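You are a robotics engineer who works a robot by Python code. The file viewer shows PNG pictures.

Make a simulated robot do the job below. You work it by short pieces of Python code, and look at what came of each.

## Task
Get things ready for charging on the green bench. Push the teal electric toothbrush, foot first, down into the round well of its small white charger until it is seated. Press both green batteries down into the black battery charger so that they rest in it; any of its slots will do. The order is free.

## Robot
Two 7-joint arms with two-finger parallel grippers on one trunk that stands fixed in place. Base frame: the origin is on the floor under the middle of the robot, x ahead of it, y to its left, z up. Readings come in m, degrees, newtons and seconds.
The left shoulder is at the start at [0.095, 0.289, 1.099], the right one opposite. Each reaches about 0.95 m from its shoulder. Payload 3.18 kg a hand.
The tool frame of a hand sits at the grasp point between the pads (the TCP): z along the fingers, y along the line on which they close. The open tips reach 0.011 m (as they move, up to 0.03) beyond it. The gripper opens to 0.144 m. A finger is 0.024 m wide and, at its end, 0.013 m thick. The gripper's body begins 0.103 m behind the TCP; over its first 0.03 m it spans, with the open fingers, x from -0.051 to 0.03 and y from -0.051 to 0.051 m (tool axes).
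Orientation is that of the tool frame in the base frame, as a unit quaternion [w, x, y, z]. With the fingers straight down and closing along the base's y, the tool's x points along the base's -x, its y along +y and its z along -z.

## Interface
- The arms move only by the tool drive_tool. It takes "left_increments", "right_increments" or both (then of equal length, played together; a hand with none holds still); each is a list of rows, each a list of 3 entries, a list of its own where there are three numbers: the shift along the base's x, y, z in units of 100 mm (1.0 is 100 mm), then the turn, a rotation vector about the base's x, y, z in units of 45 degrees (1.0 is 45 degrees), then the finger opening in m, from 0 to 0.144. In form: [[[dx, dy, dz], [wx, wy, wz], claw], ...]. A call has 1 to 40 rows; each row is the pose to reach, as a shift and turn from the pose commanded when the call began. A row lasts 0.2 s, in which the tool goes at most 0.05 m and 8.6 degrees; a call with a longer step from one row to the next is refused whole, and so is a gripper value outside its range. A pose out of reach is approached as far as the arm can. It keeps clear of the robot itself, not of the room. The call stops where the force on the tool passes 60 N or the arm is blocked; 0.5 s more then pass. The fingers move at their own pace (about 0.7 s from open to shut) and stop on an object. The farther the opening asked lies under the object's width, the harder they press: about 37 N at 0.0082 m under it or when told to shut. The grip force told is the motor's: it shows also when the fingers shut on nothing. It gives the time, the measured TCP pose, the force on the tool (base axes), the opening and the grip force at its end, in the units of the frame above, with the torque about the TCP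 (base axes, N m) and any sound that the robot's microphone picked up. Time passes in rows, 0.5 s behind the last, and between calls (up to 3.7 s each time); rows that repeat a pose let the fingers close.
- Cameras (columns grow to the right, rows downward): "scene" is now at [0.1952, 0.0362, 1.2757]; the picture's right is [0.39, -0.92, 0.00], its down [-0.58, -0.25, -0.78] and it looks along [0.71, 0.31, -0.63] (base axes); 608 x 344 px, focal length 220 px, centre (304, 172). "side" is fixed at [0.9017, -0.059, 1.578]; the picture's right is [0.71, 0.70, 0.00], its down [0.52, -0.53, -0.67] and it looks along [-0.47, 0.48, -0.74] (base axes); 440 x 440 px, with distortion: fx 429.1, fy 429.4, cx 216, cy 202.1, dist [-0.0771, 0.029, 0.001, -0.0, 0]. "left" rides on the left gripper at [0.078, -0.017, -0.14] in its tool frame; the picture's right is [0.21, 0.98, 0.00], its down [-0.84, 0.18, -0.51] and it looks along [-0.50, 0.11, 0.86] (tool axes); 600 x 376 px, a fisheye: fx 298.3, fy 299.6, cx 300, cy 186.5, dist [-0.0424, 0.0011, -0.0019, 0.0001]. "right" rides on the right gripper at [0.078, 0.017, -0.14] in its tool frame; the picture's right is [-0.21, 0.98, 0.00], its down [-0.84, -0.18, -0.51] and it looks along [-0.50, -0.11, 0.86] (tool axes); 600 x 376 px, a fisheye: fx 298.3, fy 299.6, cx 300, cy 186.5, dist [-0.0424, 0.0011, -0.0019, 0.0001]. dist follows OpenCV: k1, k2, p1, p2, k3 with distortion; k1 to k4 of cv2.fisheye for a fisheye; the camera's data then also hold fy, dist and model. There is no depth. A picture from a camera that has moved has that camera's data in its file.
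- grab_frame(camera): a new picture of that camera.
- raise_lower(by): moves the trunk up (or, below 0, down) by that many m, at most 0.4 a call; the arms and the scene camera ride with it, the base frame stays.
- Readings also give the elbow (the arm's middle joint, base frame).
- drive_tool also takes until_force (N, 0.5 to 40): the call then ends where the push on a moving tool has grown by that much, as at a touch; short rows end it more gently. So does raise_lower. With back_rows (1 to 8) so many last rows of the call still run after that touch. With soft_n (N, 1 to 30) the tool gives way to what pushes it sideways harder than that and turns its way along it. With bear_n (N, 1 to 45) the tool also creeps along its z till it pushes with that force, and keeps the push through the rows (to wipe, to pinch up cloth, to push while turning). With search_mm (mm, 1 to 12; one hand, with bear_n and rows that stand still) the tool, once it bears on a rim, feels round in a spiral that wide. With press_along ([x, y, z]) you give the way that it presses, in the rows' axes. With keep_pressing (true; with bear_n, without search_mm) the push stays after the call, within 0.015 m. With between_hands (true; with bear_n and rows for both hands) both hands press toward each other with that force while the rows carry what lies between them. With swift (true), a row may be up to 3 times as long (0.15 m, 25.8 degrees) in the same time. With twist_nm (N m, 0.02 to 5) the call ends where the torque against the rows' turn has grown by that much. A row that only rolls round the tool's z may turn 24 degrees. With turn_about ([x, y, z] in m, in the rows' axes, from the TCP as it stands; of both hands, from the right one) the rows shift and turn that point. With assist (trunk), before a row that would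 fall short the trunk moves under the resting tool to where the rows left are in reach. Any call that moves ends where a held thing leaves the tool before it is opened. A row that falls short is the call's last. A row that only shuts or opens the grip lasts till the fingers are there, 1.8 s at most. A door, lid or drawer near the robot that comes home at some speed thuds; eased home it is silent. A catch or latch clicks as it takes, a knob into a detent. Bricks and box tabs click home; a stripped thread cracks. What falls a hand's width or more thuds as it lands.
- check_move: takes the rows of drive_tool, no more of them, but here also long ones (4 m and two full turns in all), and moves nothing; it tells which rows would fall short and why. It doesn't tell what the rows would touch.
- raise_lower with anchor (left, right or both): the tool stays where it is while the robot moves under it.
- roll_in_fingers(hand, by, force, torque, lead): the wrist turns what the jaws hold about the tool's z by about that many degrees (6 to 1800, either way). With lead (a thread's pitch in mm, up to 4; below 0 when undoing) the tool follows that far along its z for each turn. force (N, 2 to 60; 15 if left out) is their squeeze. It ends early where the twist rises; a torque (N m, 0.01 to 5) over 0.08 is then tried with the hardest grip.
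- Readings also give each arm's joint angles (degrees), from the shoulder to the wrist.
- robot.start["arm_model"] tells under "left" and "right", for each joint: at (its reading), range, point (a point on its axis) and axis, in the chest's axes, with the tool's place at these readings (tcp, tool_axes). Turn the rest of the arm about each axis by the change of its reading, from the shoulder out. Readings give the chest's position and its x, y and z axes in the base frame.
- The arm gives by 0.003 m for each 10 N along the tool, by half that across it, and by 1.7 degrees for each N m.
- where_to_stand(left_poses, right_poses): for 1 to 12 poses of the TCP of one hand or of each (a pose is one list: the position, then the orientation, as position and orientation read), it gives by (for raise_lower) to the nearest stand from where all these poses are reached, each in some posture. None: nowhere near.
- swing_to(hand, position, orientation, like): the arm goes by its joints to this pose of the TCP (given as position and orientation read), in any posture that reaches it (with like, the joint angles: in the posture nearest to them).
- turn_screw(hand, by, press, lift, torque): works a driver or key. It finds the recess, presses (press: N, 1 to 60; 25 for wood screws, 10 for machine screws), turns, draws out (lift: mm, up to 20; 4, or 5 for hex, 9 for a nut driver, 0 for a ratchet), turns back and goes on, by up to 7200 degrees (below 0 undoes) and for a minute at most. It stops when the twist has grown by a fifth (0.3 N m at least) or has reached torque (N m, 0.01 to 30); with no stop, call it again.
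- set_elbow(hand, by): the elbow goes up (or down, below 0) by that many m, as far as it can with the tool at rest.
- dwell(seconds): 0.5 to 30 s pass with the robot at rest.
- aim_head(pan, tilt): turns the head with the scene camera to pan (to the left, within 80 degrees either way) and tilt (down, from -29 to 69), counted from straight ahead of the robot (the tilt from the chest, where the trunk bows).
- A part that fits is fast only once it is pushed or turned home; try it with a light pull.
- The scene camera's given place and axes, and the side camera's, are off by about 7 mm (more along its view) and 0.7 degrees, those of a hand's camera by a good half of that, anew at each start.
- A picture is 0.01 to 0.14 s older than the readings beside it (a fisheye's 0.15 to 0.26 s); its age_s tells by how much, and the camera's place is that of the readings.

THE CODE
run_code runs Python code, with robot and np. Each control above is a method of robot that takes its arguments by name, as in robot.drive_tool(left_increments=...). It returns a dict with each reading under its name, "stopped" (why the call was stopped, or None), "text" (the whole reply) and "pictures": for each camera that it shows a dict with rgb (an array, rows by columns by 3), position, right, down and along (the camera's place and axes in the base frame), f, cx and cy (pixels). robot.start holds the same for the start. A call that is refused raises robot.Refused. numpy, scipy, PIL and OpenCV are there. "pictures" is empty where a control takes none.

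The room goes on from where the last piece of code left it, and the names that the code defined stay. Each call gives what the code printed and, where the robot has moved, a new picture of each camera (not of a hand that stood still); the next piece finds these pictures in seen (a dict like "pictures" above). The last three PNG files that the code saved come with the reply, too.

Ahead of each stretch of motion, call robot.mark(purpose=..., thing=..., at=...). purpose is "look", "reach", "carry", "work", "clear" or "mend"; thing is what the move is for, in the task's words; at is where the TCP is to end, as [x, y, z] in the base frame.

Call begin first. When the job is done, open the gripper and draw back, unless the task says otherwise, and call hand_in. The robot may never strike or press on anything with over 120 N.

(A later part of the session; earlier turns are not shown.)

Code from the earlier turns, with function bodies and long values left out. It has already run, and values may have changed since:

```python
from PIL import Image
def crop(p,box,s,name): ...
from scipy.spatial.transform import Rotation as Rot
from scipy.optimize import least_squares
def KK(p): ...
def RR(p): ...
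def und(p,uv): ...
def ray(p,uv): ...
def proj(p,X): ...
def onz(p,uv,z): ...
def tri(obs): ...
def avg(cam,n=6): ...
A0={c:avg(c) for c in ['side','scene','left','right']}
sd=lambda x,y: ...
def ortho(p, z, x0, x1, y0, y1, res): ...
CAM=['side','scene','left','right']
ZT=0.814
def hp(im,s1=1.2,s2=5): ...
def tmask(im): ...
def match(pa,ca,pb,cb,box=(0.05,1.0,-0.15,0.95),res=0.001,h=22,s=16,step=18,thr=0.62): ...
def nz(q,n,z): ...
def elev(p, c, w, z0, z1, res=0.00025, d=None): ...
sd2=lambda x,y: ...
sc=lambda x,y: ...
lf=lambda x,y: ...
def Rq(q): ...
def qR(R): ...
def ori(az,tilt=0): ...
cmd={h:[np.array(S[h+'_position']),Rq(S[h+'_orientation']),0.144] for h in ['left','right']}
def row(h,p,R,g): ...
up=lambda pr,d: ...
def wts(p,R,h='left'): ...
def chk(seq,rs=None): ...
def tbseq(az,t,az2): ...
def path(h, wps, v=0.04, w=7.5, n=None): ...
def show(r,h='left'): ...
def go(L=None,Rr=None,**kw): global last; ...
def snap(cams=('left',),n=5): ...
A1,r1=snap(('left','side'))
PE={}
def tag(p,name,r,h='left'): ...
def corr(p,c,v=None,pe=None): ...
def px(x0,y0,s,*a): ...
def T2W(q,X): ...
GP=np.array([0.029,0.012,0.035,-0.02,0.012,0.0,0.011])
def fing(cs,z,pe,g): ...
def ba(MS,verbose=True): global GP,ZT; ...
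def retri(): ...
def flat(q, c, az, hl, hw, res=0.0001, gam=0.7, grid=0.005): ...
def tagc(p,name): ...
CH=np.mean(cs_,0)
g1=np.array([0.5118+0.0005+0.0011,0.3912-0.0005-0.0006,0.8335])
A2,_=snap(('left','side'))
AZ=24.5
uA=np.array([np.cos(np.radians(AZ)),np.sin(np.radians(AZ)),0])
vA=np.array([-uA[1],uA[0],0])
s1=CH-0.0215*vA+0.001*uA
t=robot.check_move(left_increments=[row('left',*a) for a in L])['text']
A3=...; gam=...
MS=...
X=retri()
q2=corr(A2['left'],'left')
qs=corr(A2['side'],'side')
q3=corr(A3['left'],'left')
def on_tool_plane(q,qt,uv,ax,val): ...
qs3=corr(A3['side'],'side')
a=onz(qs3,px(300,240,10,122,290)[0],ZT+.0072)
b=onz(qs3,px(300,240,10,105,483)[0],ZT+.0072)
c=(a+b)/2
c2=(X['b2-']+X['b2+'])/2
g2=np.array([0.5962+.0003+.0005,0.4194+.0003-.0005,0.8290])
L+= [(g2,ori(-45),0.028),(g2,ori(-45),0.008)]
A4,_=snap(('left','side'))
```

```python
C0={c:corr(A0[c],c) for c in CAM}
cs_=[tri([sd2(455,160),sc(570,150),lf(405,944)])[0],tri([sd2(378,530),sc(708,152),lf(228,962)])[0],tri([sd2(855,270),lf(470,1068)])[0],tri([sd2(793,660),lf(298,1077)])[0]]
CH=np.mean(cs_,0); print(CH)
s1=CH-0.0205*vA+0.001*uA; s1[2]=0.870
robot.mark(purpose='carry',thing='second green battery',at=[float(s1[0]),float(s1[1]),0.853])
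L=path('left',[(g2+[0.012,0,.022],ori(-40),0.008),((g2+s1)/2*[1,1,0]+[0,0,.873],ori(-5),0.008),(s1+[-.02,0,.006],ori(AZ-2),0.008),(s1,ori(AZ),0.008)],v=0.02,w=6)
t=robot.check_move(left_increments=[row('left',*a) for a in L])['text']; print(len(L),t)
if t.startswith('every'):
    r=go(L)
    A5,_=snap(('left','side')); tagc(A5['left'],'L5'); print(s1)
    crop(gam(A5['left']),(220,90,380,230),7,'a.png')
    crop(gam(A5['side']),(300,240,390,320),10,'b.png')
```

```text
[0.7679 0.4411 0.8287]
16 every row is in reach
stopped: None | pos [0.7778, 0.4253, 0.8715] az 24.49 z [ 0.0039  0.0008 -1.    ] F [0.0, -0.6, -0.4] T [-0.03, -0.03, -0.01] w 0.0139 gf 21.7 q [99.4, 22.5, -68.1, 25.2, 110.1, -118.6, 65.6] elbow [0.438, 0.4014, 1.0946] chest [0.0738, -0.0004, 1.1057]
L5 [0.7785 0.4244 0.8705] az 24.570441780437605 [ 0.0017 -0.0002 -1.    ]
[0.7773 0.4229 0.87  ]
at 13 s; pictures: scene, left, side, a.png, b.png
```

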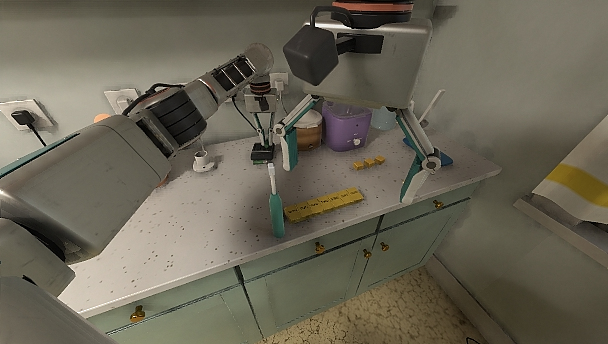

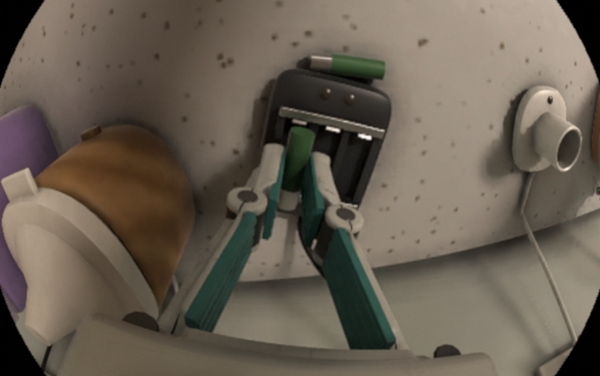

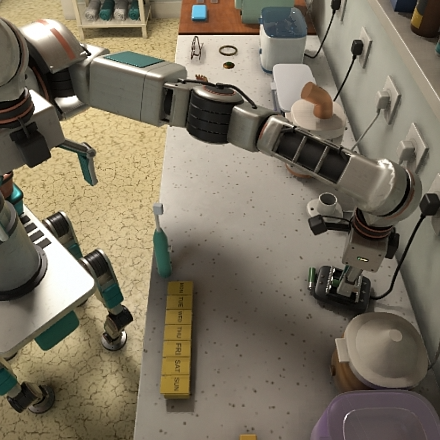

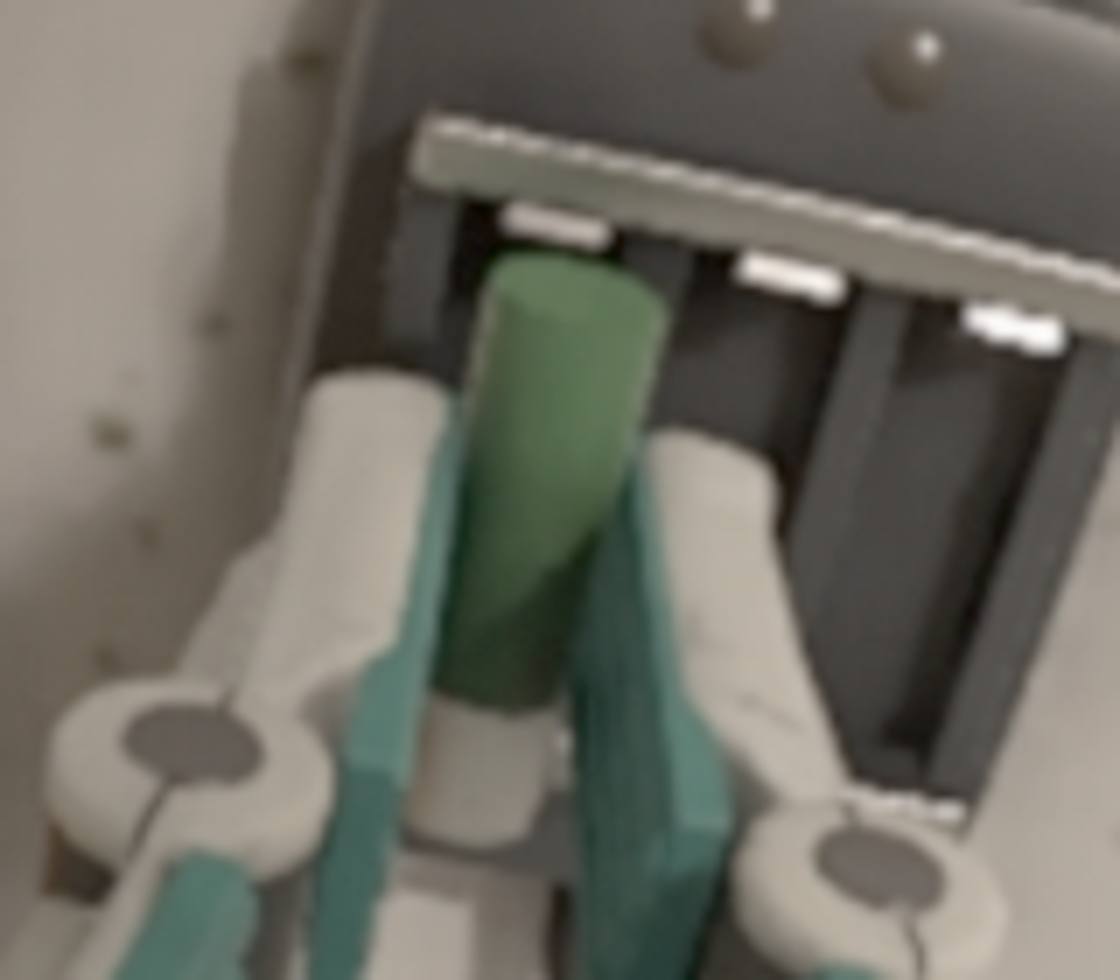

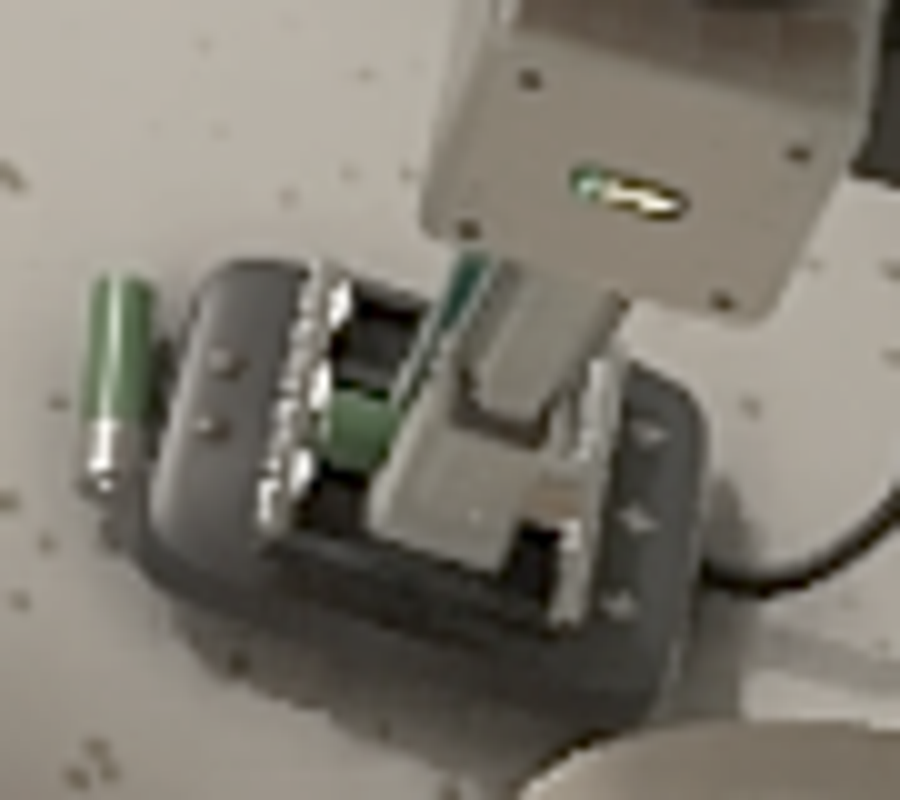

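```python
MS+= [m for m in [match(A4['left'],'left',A0['side'],'side',s=6),match(A5['left'],'left',A3['side'],'side',s=6,step=10,h=16),match(A5['left'],'left',A3['left'],'left',s=6,step=10,h=16),match(A5['left'],'left',A4['left'],'left',s=6,step=12,h=16)] if m]
ba(MS); X=retri()
q5=corr(A5['left'],'left'); q4=corr(A4['left'],'left'); q1=corr(A1['left'],'left'); q3=corr(A3['left'],'left'); qs3=corr(A3['side'],'side'); qs5=corr(A5['side'],'side'); C0={c:corr(A0[c],c) for c in CAM}
print(q5['tcp'],(q5['tcp']-CH)@uA,(q5['tcp']-CH)@vA)
at=lambda c,z:np.array([c[0],c[1],z])
Image.fromarray(np.vstack([np.hstack([flat(q,at(CH,z),AZ,.04,.04,res=.00016,gam=.55) for q in (q5,q4,qs3)]) for z in (0.829,0.824)])).save('a.png')
Image.fromarray(np.hstack([flat(q,T2W(qt,[0,0,.0222])[0],az,.04,.02,gam=.55) for q,qt,az in ((q5,q5,AZ),(qs5,q5,AZ),(q4,q4,-45))])).save('b.png')
crop(gam(A4['left'],.5),(365,245,485,350),10,'c.png')
```

```text
side [-2.083   3.3896 -3.2356] [-0.3307 -0.009  -0.1654]
scene [10.4161  0.5778 -7.9171] [-0.5416  0.1187 -0.2539]
left [ 3.2664 -4.3354  3.1863] [-0.0794  0.3626 -0.27  ]
right [ 1.057   1.3907 -0.2498] [ 0.3382  0.1078 -0.3923]
L0 [0.1477 0.2603 0.318 ] [ 0.0149 -0.0607 -0.0071]
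R0 [0.0368 0.0222 0.0229] [-0.0078  0.0627  0.0607]
L1 [0.0975 0.9863 0.1801] [0.049  0.0031 0.2496]
L2 [ 0.5824 -0.3056 -0.6113] [ 0.0234 -0.0584 -0.0484]
L3 [ 0.3209 -0.0606 -0.0049] [-0.061  -0.0564  0.0954]
L4 [ 0.0529 -0.068  -0.2769] [-0.088   0.0171  0.0028]
L5 [-1.2623 -0.69    0.3708] [-0.0072  0.1559 -0.2261]
ZT 0.7987329948213601 +- 0.0008055791786296368 GP [ 0.0302  0.0131  0.0347 -0.0308  0.0119  0.0007  0.0108]
side L0 240 0.22; side scene 353 0.53; side R0 290 0.27; L0 R0 246 0.3; L0 scene 232 0.55; scene R0 325 0.43; L1 L0 93 0.22; L1 side 130 0.27; L2 side 95 0.21; L2 L1 101 0.1; L3 side 189 0.15; L3 L0 122 0.25; L4 side 81 0.18; L5 side 236 0.16; L5 L3 203 0.17; L5 L4 90 0.12; 
well [0.6191 0.5904 0.8509] 0.4
led [0.5972 0.5684 0.8156] 0.4
b1- [0.4948 0.4093 0.8065] 1.5
b1+ [0.53   0.3742 0.8065] 0.5
b2- [0.5796 0.4378 0.8061] 1.4
b2+ [0.6146 0.402  0.8077] 0.6
brush top [0.4809 0.2194 1.0155] 0.8
neck [0.476  0.2164 0.9429] 0.7
[0.7773 0.4237 0.8709] 0.0012442508243127415 -0.019735378339567518
at 13 s; pictures: a.png, b.png, c.png
```

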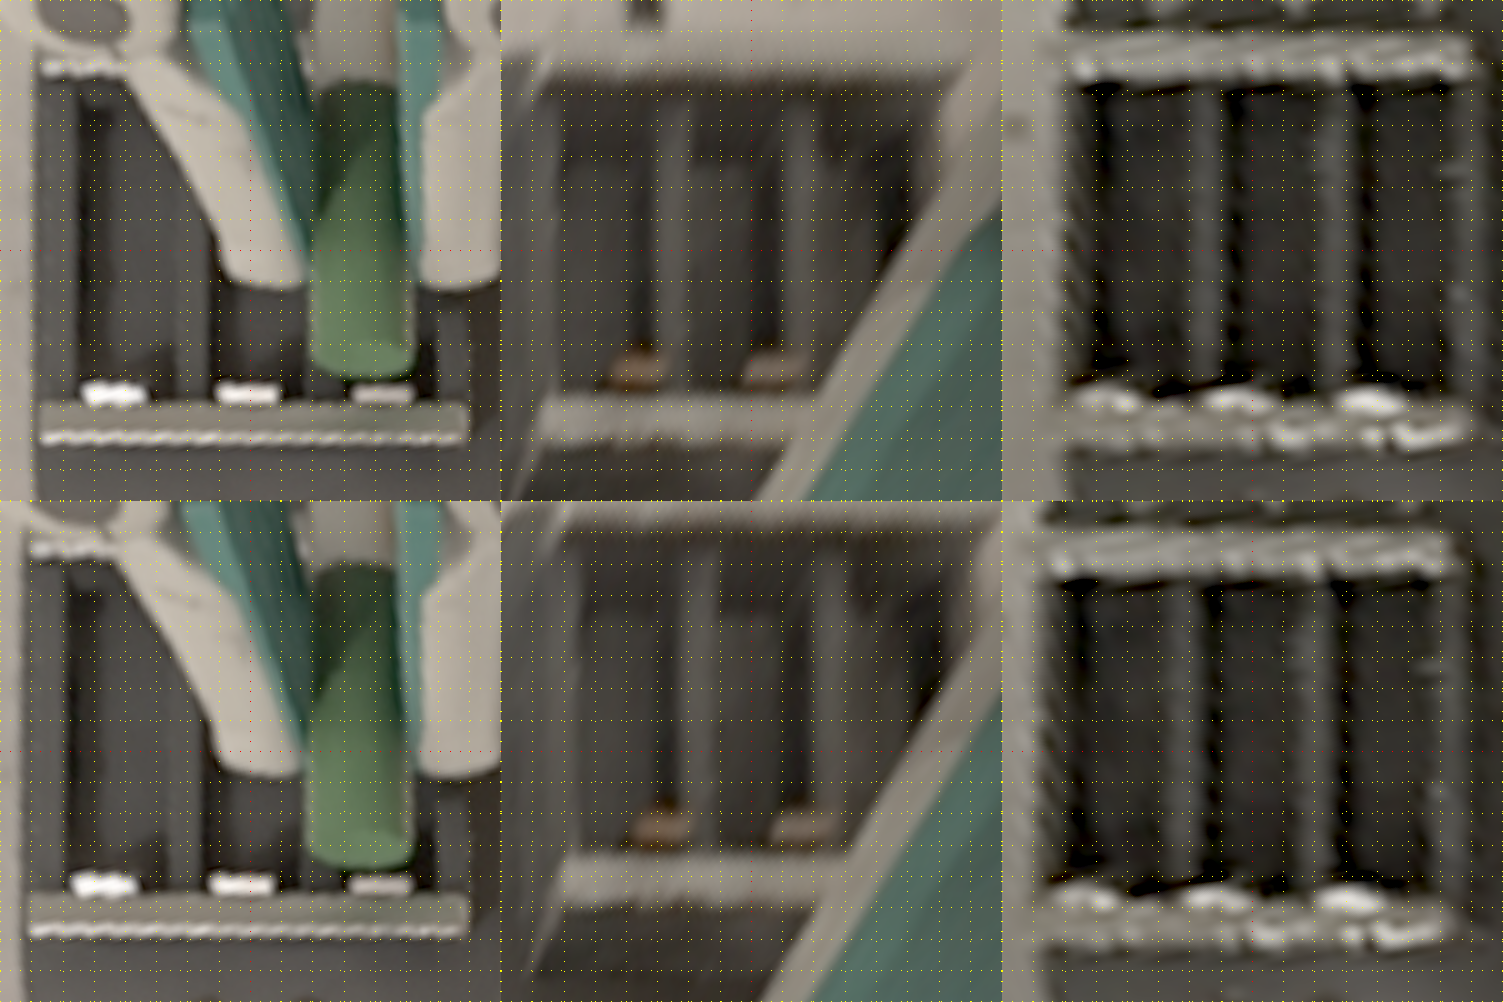

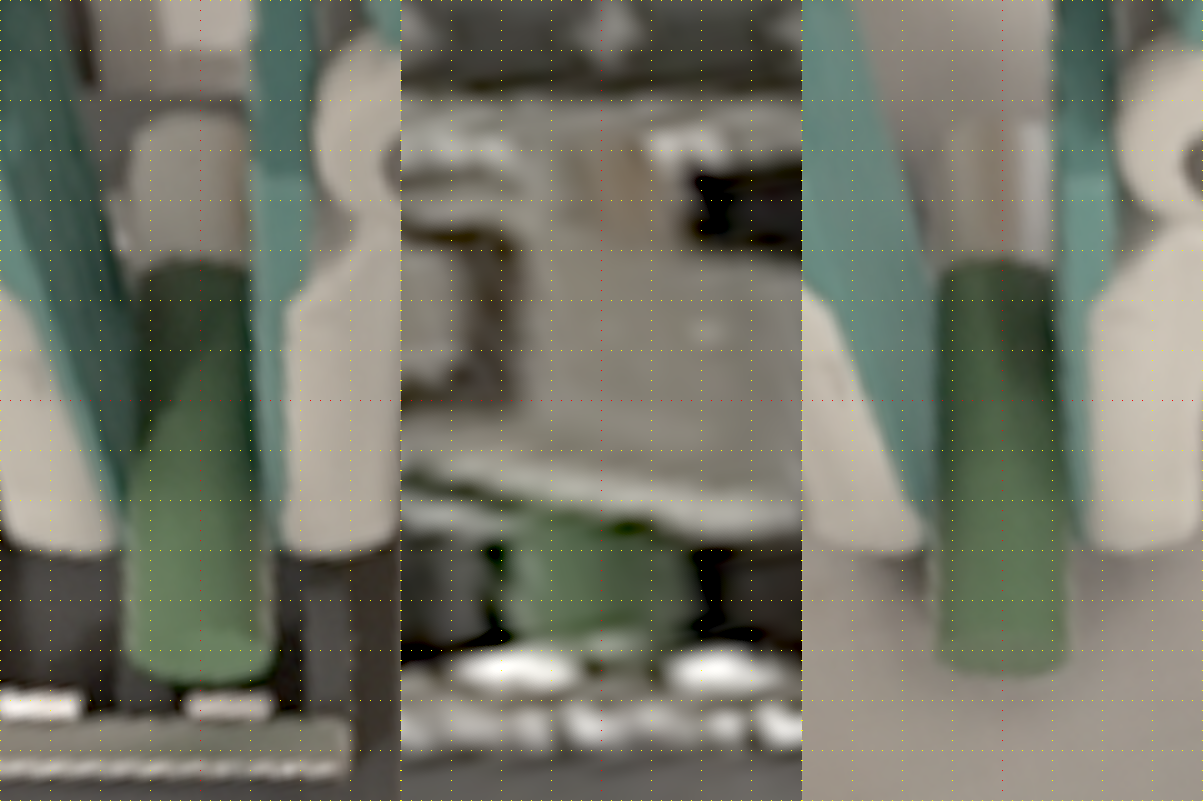

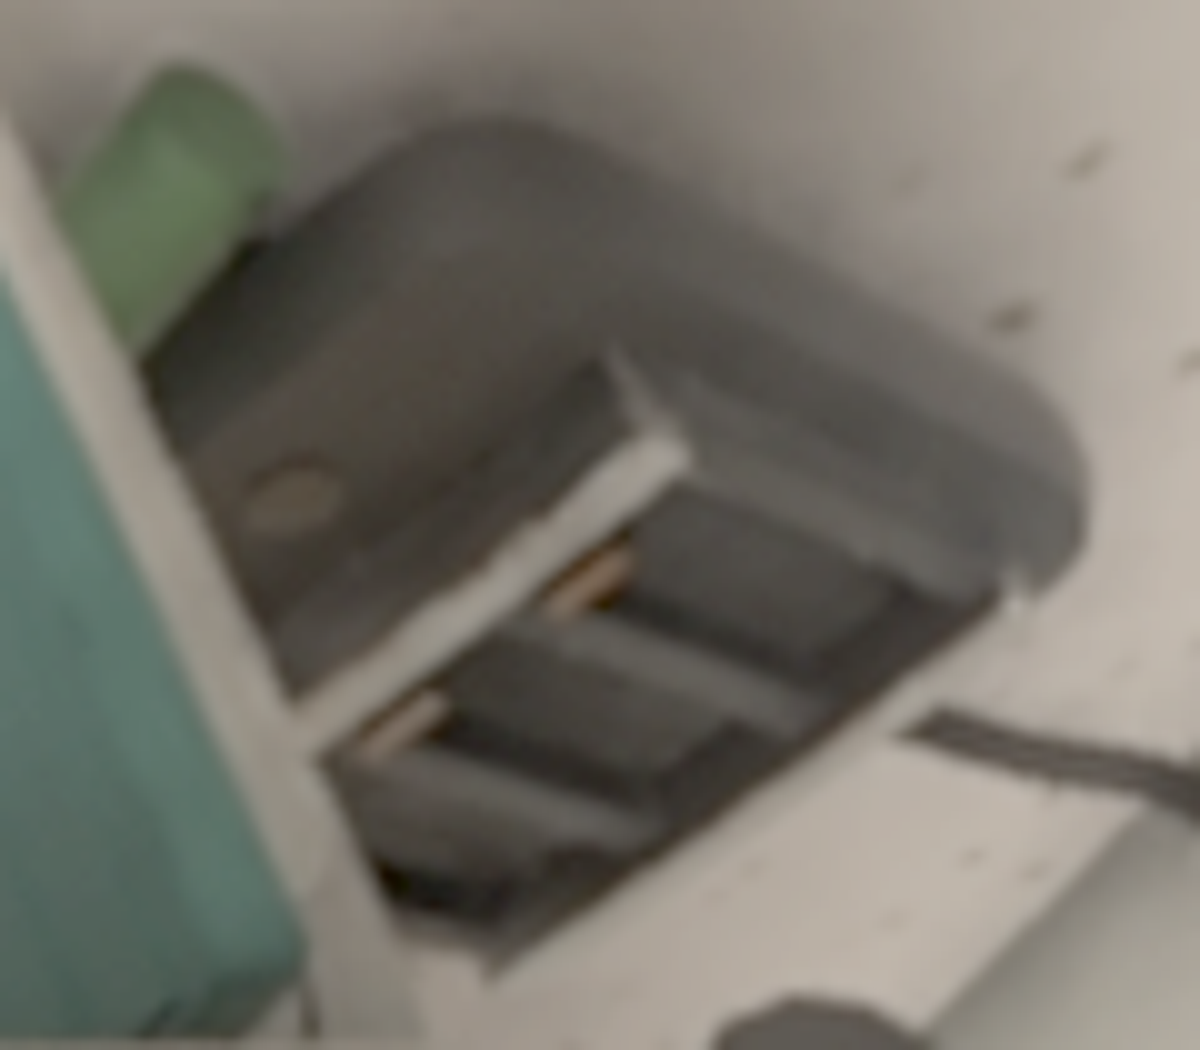

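```python
t1=cmd['left'][0]-0.0017*vA+0.0002*uA
robot.mark(purpose='work',thing='second green battery',at=[float(t1[0]),float(t1[1]),0.852])
L=[(at(t1,z),ori(AZ),0.008) for z in (0.866,0.862,0.859,0.857,0.8555,0.854,0.8525,0.851,0.8495)]
r=go(L,until_force=5); print(r['text'].split('\n')[-2:])
def look(name,cams=('left','side'),n=4):
    A,_=snap(cams,n); tagc(A['left'],name)
    return A
def refine(p):
    # fit this picture's small pose error to the bench's specks
    ms=[m for m in [match(p,'left',A3['side'],'side',s=6,step=12,h=16),match(p,'left',A5['left'],'left',s=6,step=12,h=16),match(p,'left',A3['left'],'left',s=6,step=14,h=16)] if m]
    def f(x):
        pe=dict(PE); pe[p['id']]=x; r=[x/[.0007,.0007,.0007,.003,.003,.003]]
        for pa,ca,pb,cb,na,nb in ms:
            e=(nz(corr(pa,ca,None,pe),na,ZT)-nz(corr(pb,cb),nb,ZT))[:,:2]/0.001
            n=np.linalg.norm(e,axis=1,keepdims=True)+1e-9; r.append((e/n*np.sqrt(np.log1p(n**2))).ravel())
        return np.concatenate(r)
    PE[p['id']]=least_squares(f,np.zeros(6),x_scale=.001).x; q=corr(p,'left')
    print('refined tcp',q['tcp'],'u,v',round(1000*(q['tcp']-CH)@uA,2),round(1000*(q['tcp']-CH)@vA,2),'z axis',q['Rt'][:,2],[len(m[4]) for m in ms]); return q
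A6=look('L6'); q6=refine(A6['left'])
crop(gam(A6['left']),(220,90,380,230),7,'a.png')
crop(gam(A6['side']),(300,240,390,320),10,'b.png')
Image.fromarray(np.hstack([flat(q,at(CH,.829),AZ,.04,.04,res=.00012,gam=.55) for q in (q6,corr(A6['side'],'side'))])).save('c.png')
```

```text
stopped: stopped in row 6 (left hand): the force on the tool changed by as much as was asked; the commanded pose now lies on the row's line, as far along as the tool got | pos [0.7785, 0.4228, 0.8568] az 24.49 z [ 0.002   0.0004 -1.    ] F [1.2, 0.6, 0.8] T [0.03, -0.05, 0.01] w 0.0139 gf 21.6 q [98.3, 22.2, -68.0, 24.6, 108.9, -116.7, 64.3] elbow [0.4414, 0.3971, 1.0886] chest [0.0741, -0.0006, 1.1056]
['head pan, tilt: [23.2, 39.1]', "stopped in row 6 (left hand): the force on the tool changed by as much as was asked; the commanded pose now lies on the row's line, as far along as the tool got"]
L6 [0.7803 0.4231 0.8569] az 24.462207284683238 [ 0.0012 -0.0001 -1.    ]
refined tcp [0.779  0.4229 0.8569] u,v 2.54 -21.22 z axis [ 0.0038 -0.0018 -1.    ] [155, 213, 89]
at 15 s; pictures: scene, left, side, a.png, b.png, c.png
```

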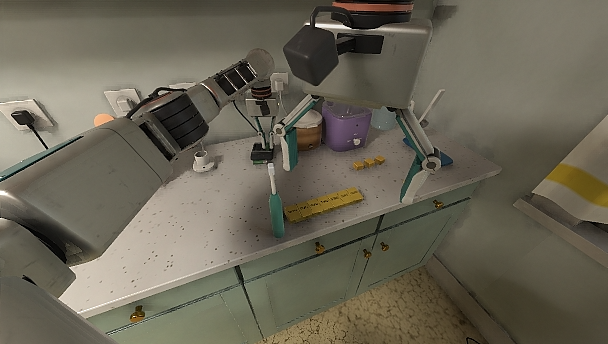

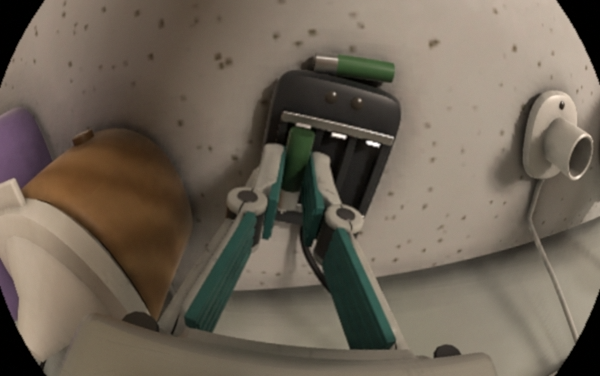

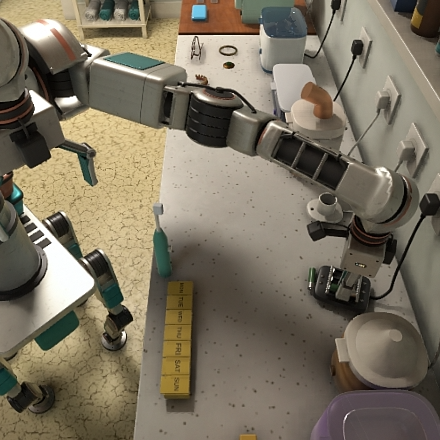

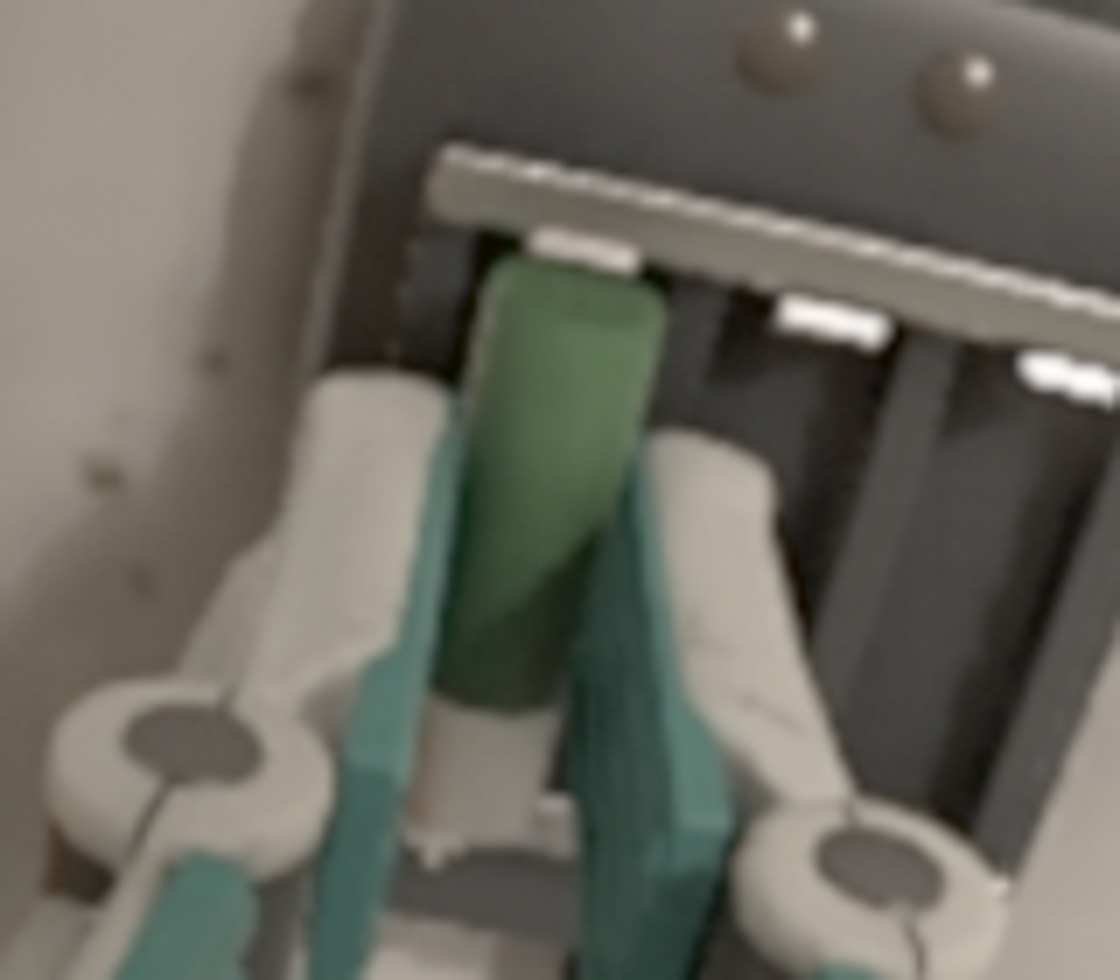

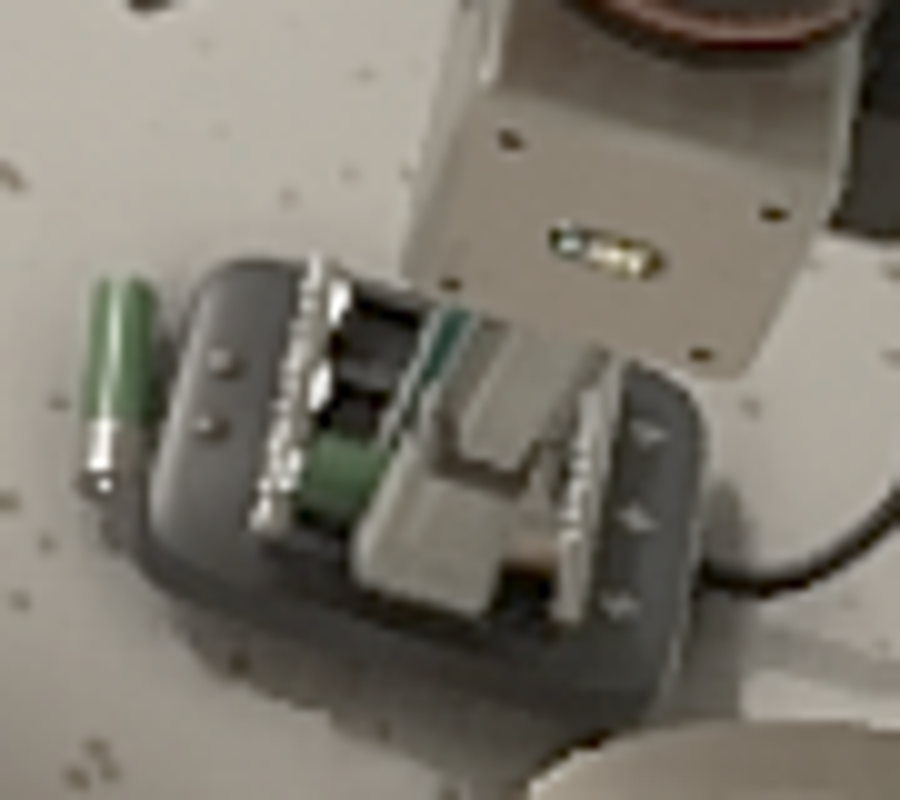

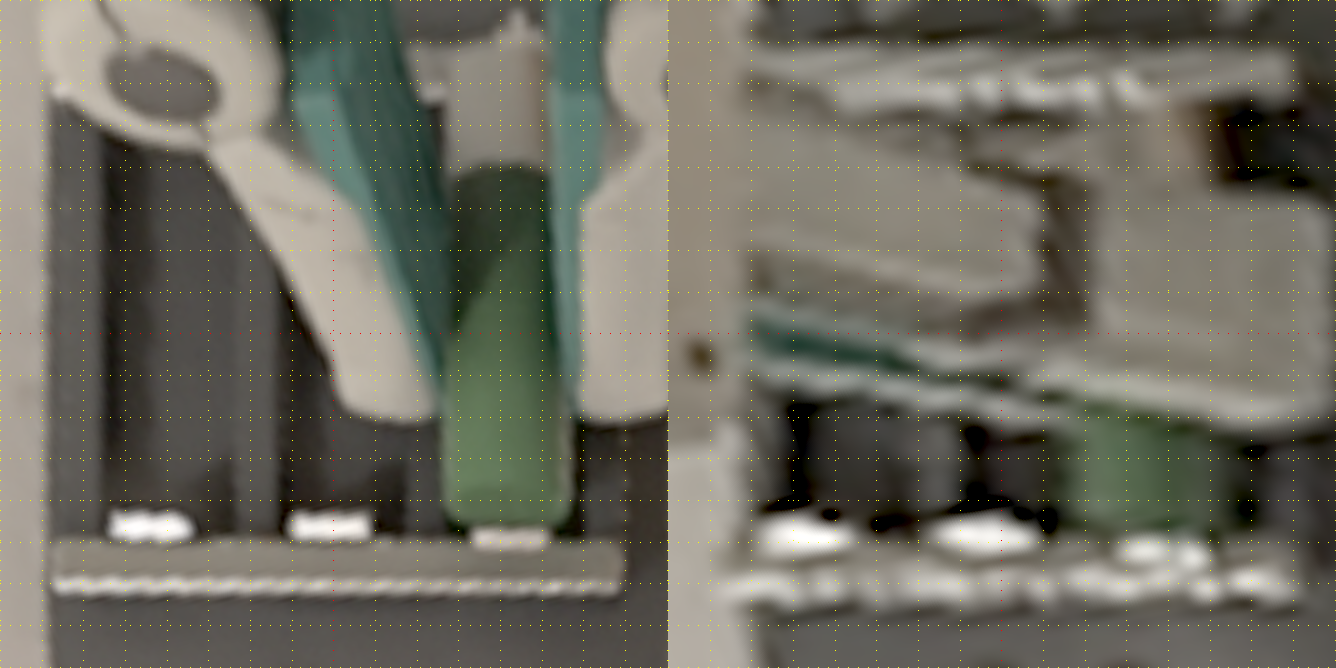

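```python
cmd['left']=[at(t1,0.8565),ori(AZ),0.008]
t2=t1-0.0011*uA
robot.mark(purpose='work',thing='second green battery',at=[float(t2[0]),float(t2[1]),0.852])
L=[(at(t2,z),ori(AZ),0.008) for z in (0.856,0.855,0.854,0.853,0.852,0.851,0.850,0.849,0.848)]
r=go(L,until_force=10); print(r['text'].split('\n')[-2:])
A7=look('L7'); q7=refine(A7['left'])
def views(A,q,z=.829):
    crop(gam(A['left']),(220,90,400,230),7,'a.png')
    crop(gam(A['side']),(300,240,390,320),10,'b.png')
    Image.fromarray(np.hstack([flat(k,at(CH,z),AZ,.04,.04,res=.00012,gam=.55) for k in (q,corr(A['side'],'side'))])).save('c.png')
views(A7,q7)
```

```text
stopped: stopped in row 8 (left hand): the force on the tool changed by as much as was asked; the commanded pose now lies on the row's line, as far along as the tool got | pos [0.7774, 0.4216, 0.8549] az 24.60 z [ 0.0024 -0.0015 -1.    ] F [0.1, -0.4, 0.6] T [-0.01, -0.02, 0.0] w 0.0139 gf 21.7 q [97.8, 23.0, -67.7, 26.7, 109.1, -117.1, 65.7] elbow [0.4385, 0.4034, 1.0855] chest [0.074, -0.0006, 1.1055]
['head pan, tilt: [23.2, 39.1]', "stopped in row 8 (left hand): the force on the tool changed by as much as was asked; the commanded pose now lies on the row's line, as far along as the tool got"]
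L7 [0.7778 0.4202 0.8551] az 24.461612319850527 [ 0.001  -0.0019 -1.    ]
refined tcp [0.7774 0.4213 0.8552] u,v 0.35 -21.99 z axis [ 0.0019 -0.0002 -1.    ] [162, 224, 95]
at 17 s; pictures: scene, side, a.png, b.png, c.png
```

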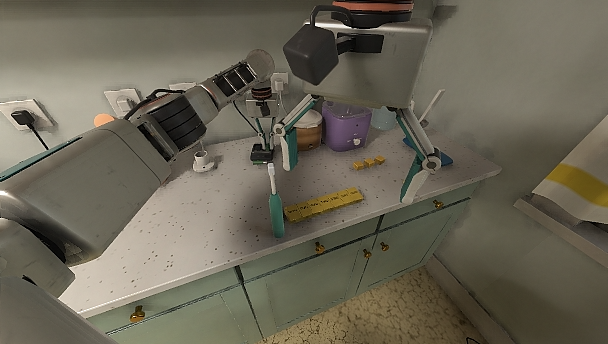

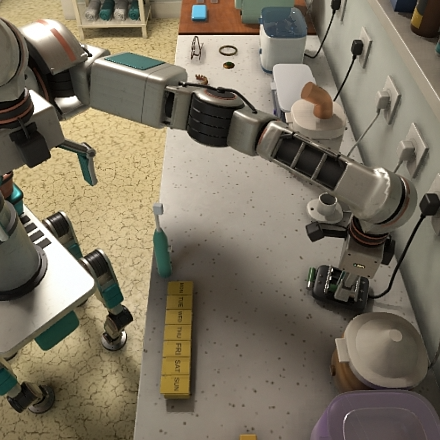

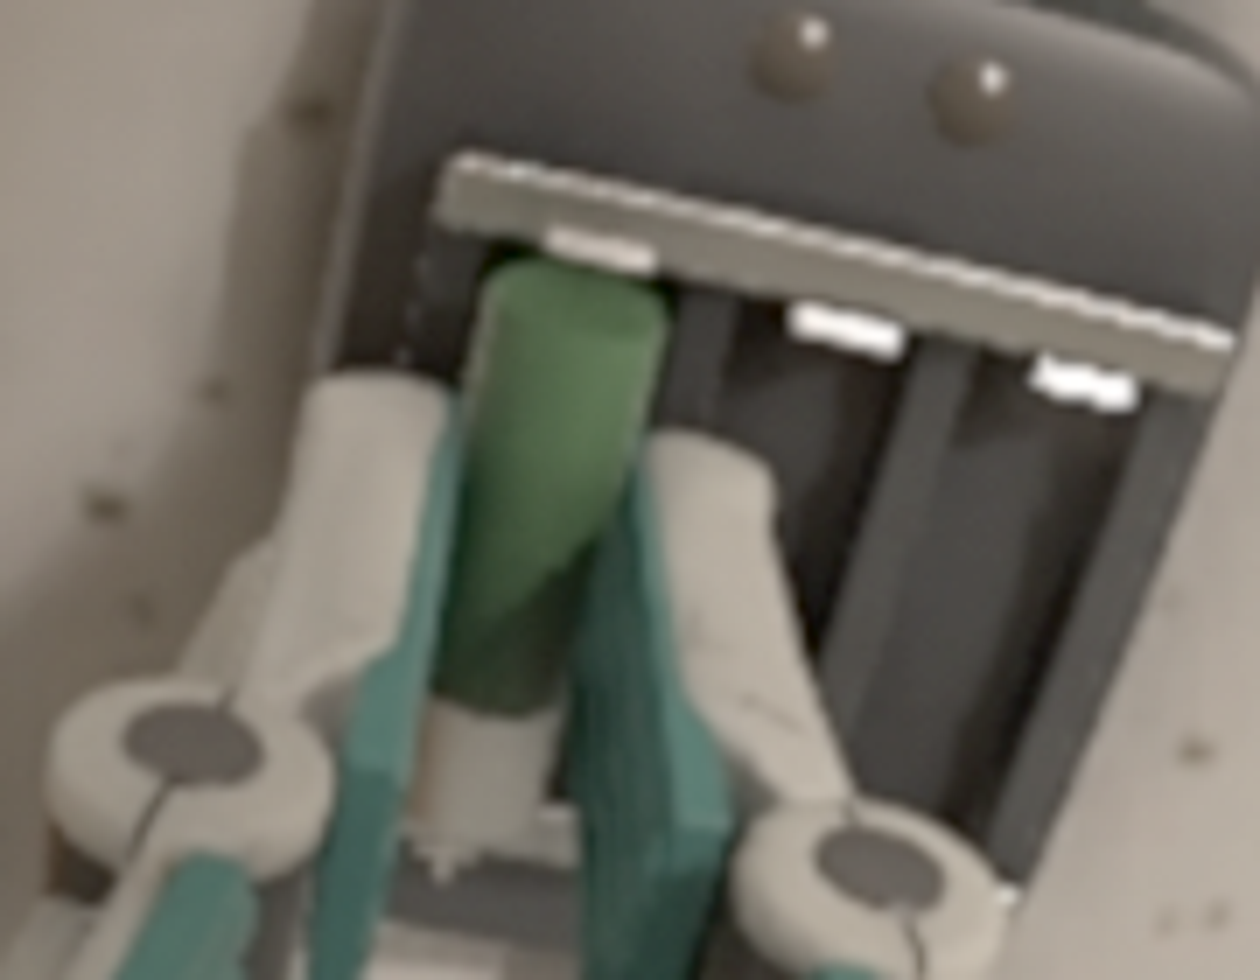

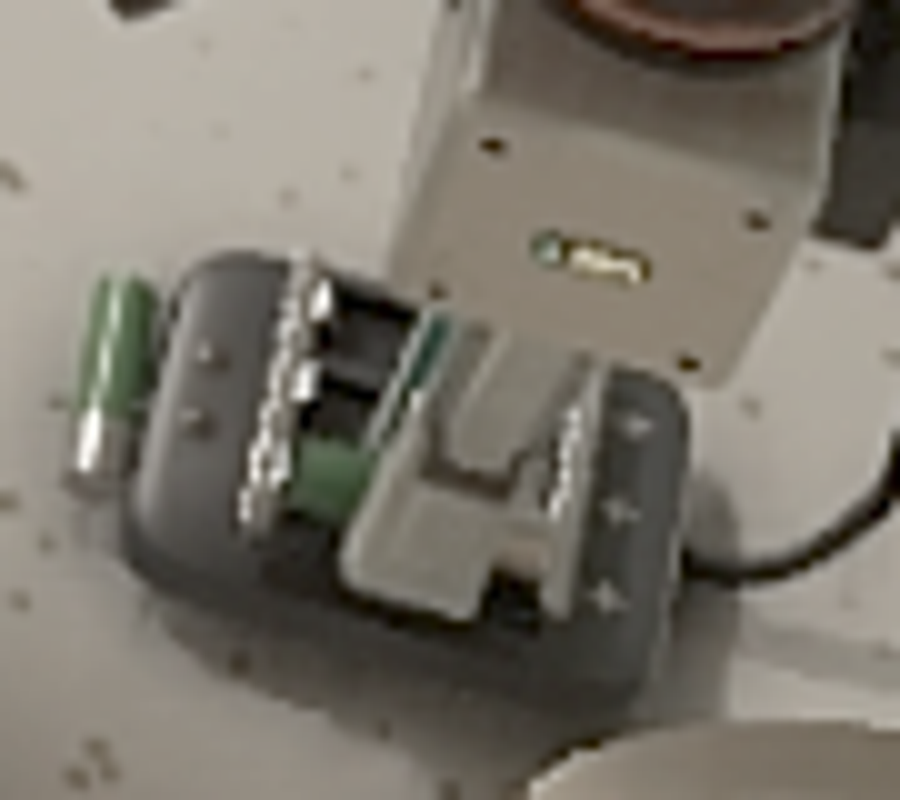

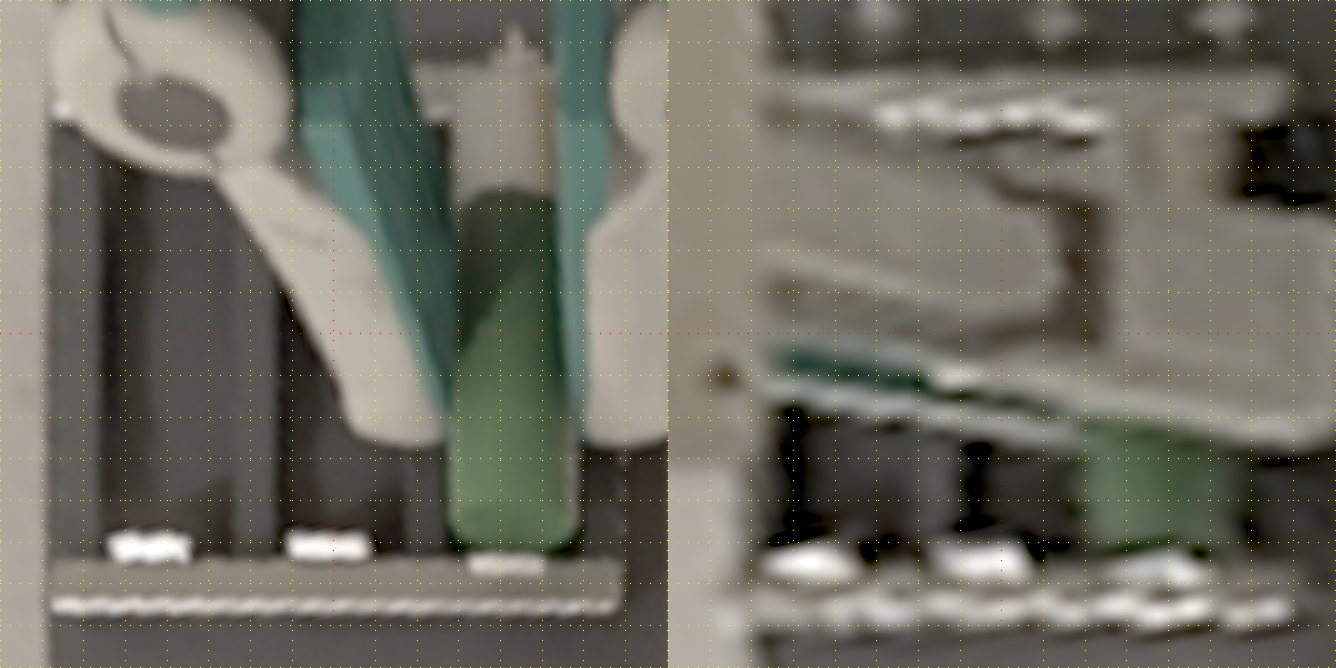

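```python
cmd['left']=[at(t2,0.855),ori(AZ),0.008]
t3=t2+0.0004*vA
robot.mark(purpose='work',thing='second green battery',at=[float(t3[0]),float(t3[1]),0.860])
L=[(at(t2,0.855),ori(AZ),0.019),(at(t2,0.862),ori(AZ),0.019),(at(t3,0.871),ori(AZ),0.019),(at(t3,0.875),ori(AZ),0.019)]
r=go(L); print(r['text'].split('\n')[-2:])
A8=look('L8'); q8=refine(A8['left']); views(A8,q8)
```

```text
stopped: None | pos [0.7766, 0.4223, 0.8747] az 24.60 z [ 0.0028 -0.0035 -1.    ] F [-0.2, -0.2, 0.2] T [0.01, 0.03, 0.01] w 0.019 gf 0.0 q [99.5, 22.3, -67.1, 25.2, 109.7, -119.3, 66.1] elbow [0.4445, 0.3983, 1.0994] chest [0.0739, -0.0006, 1.1056]
['chest axes: [[0.9775, 0.0, -0.2108], [0.0, 1.0, 0.0], [0.2108, 0.0, 0.9775]]', 'head pan, tilt: [23.2, 39.1]']
L8 [0.7772 0.4217 0.8751] az 24.47874189552246 [ 0.0026 -0.0034 -1.    ]
refined tcp [0.7783 0.4217 0.874 ] u,v 1.4 -21.97 z axis [ 0.0056 -0.0024 -1.    ] [170, 258, 103]
at 19 s; pictures: scene, left, side, a.png, b.png, c.png
```

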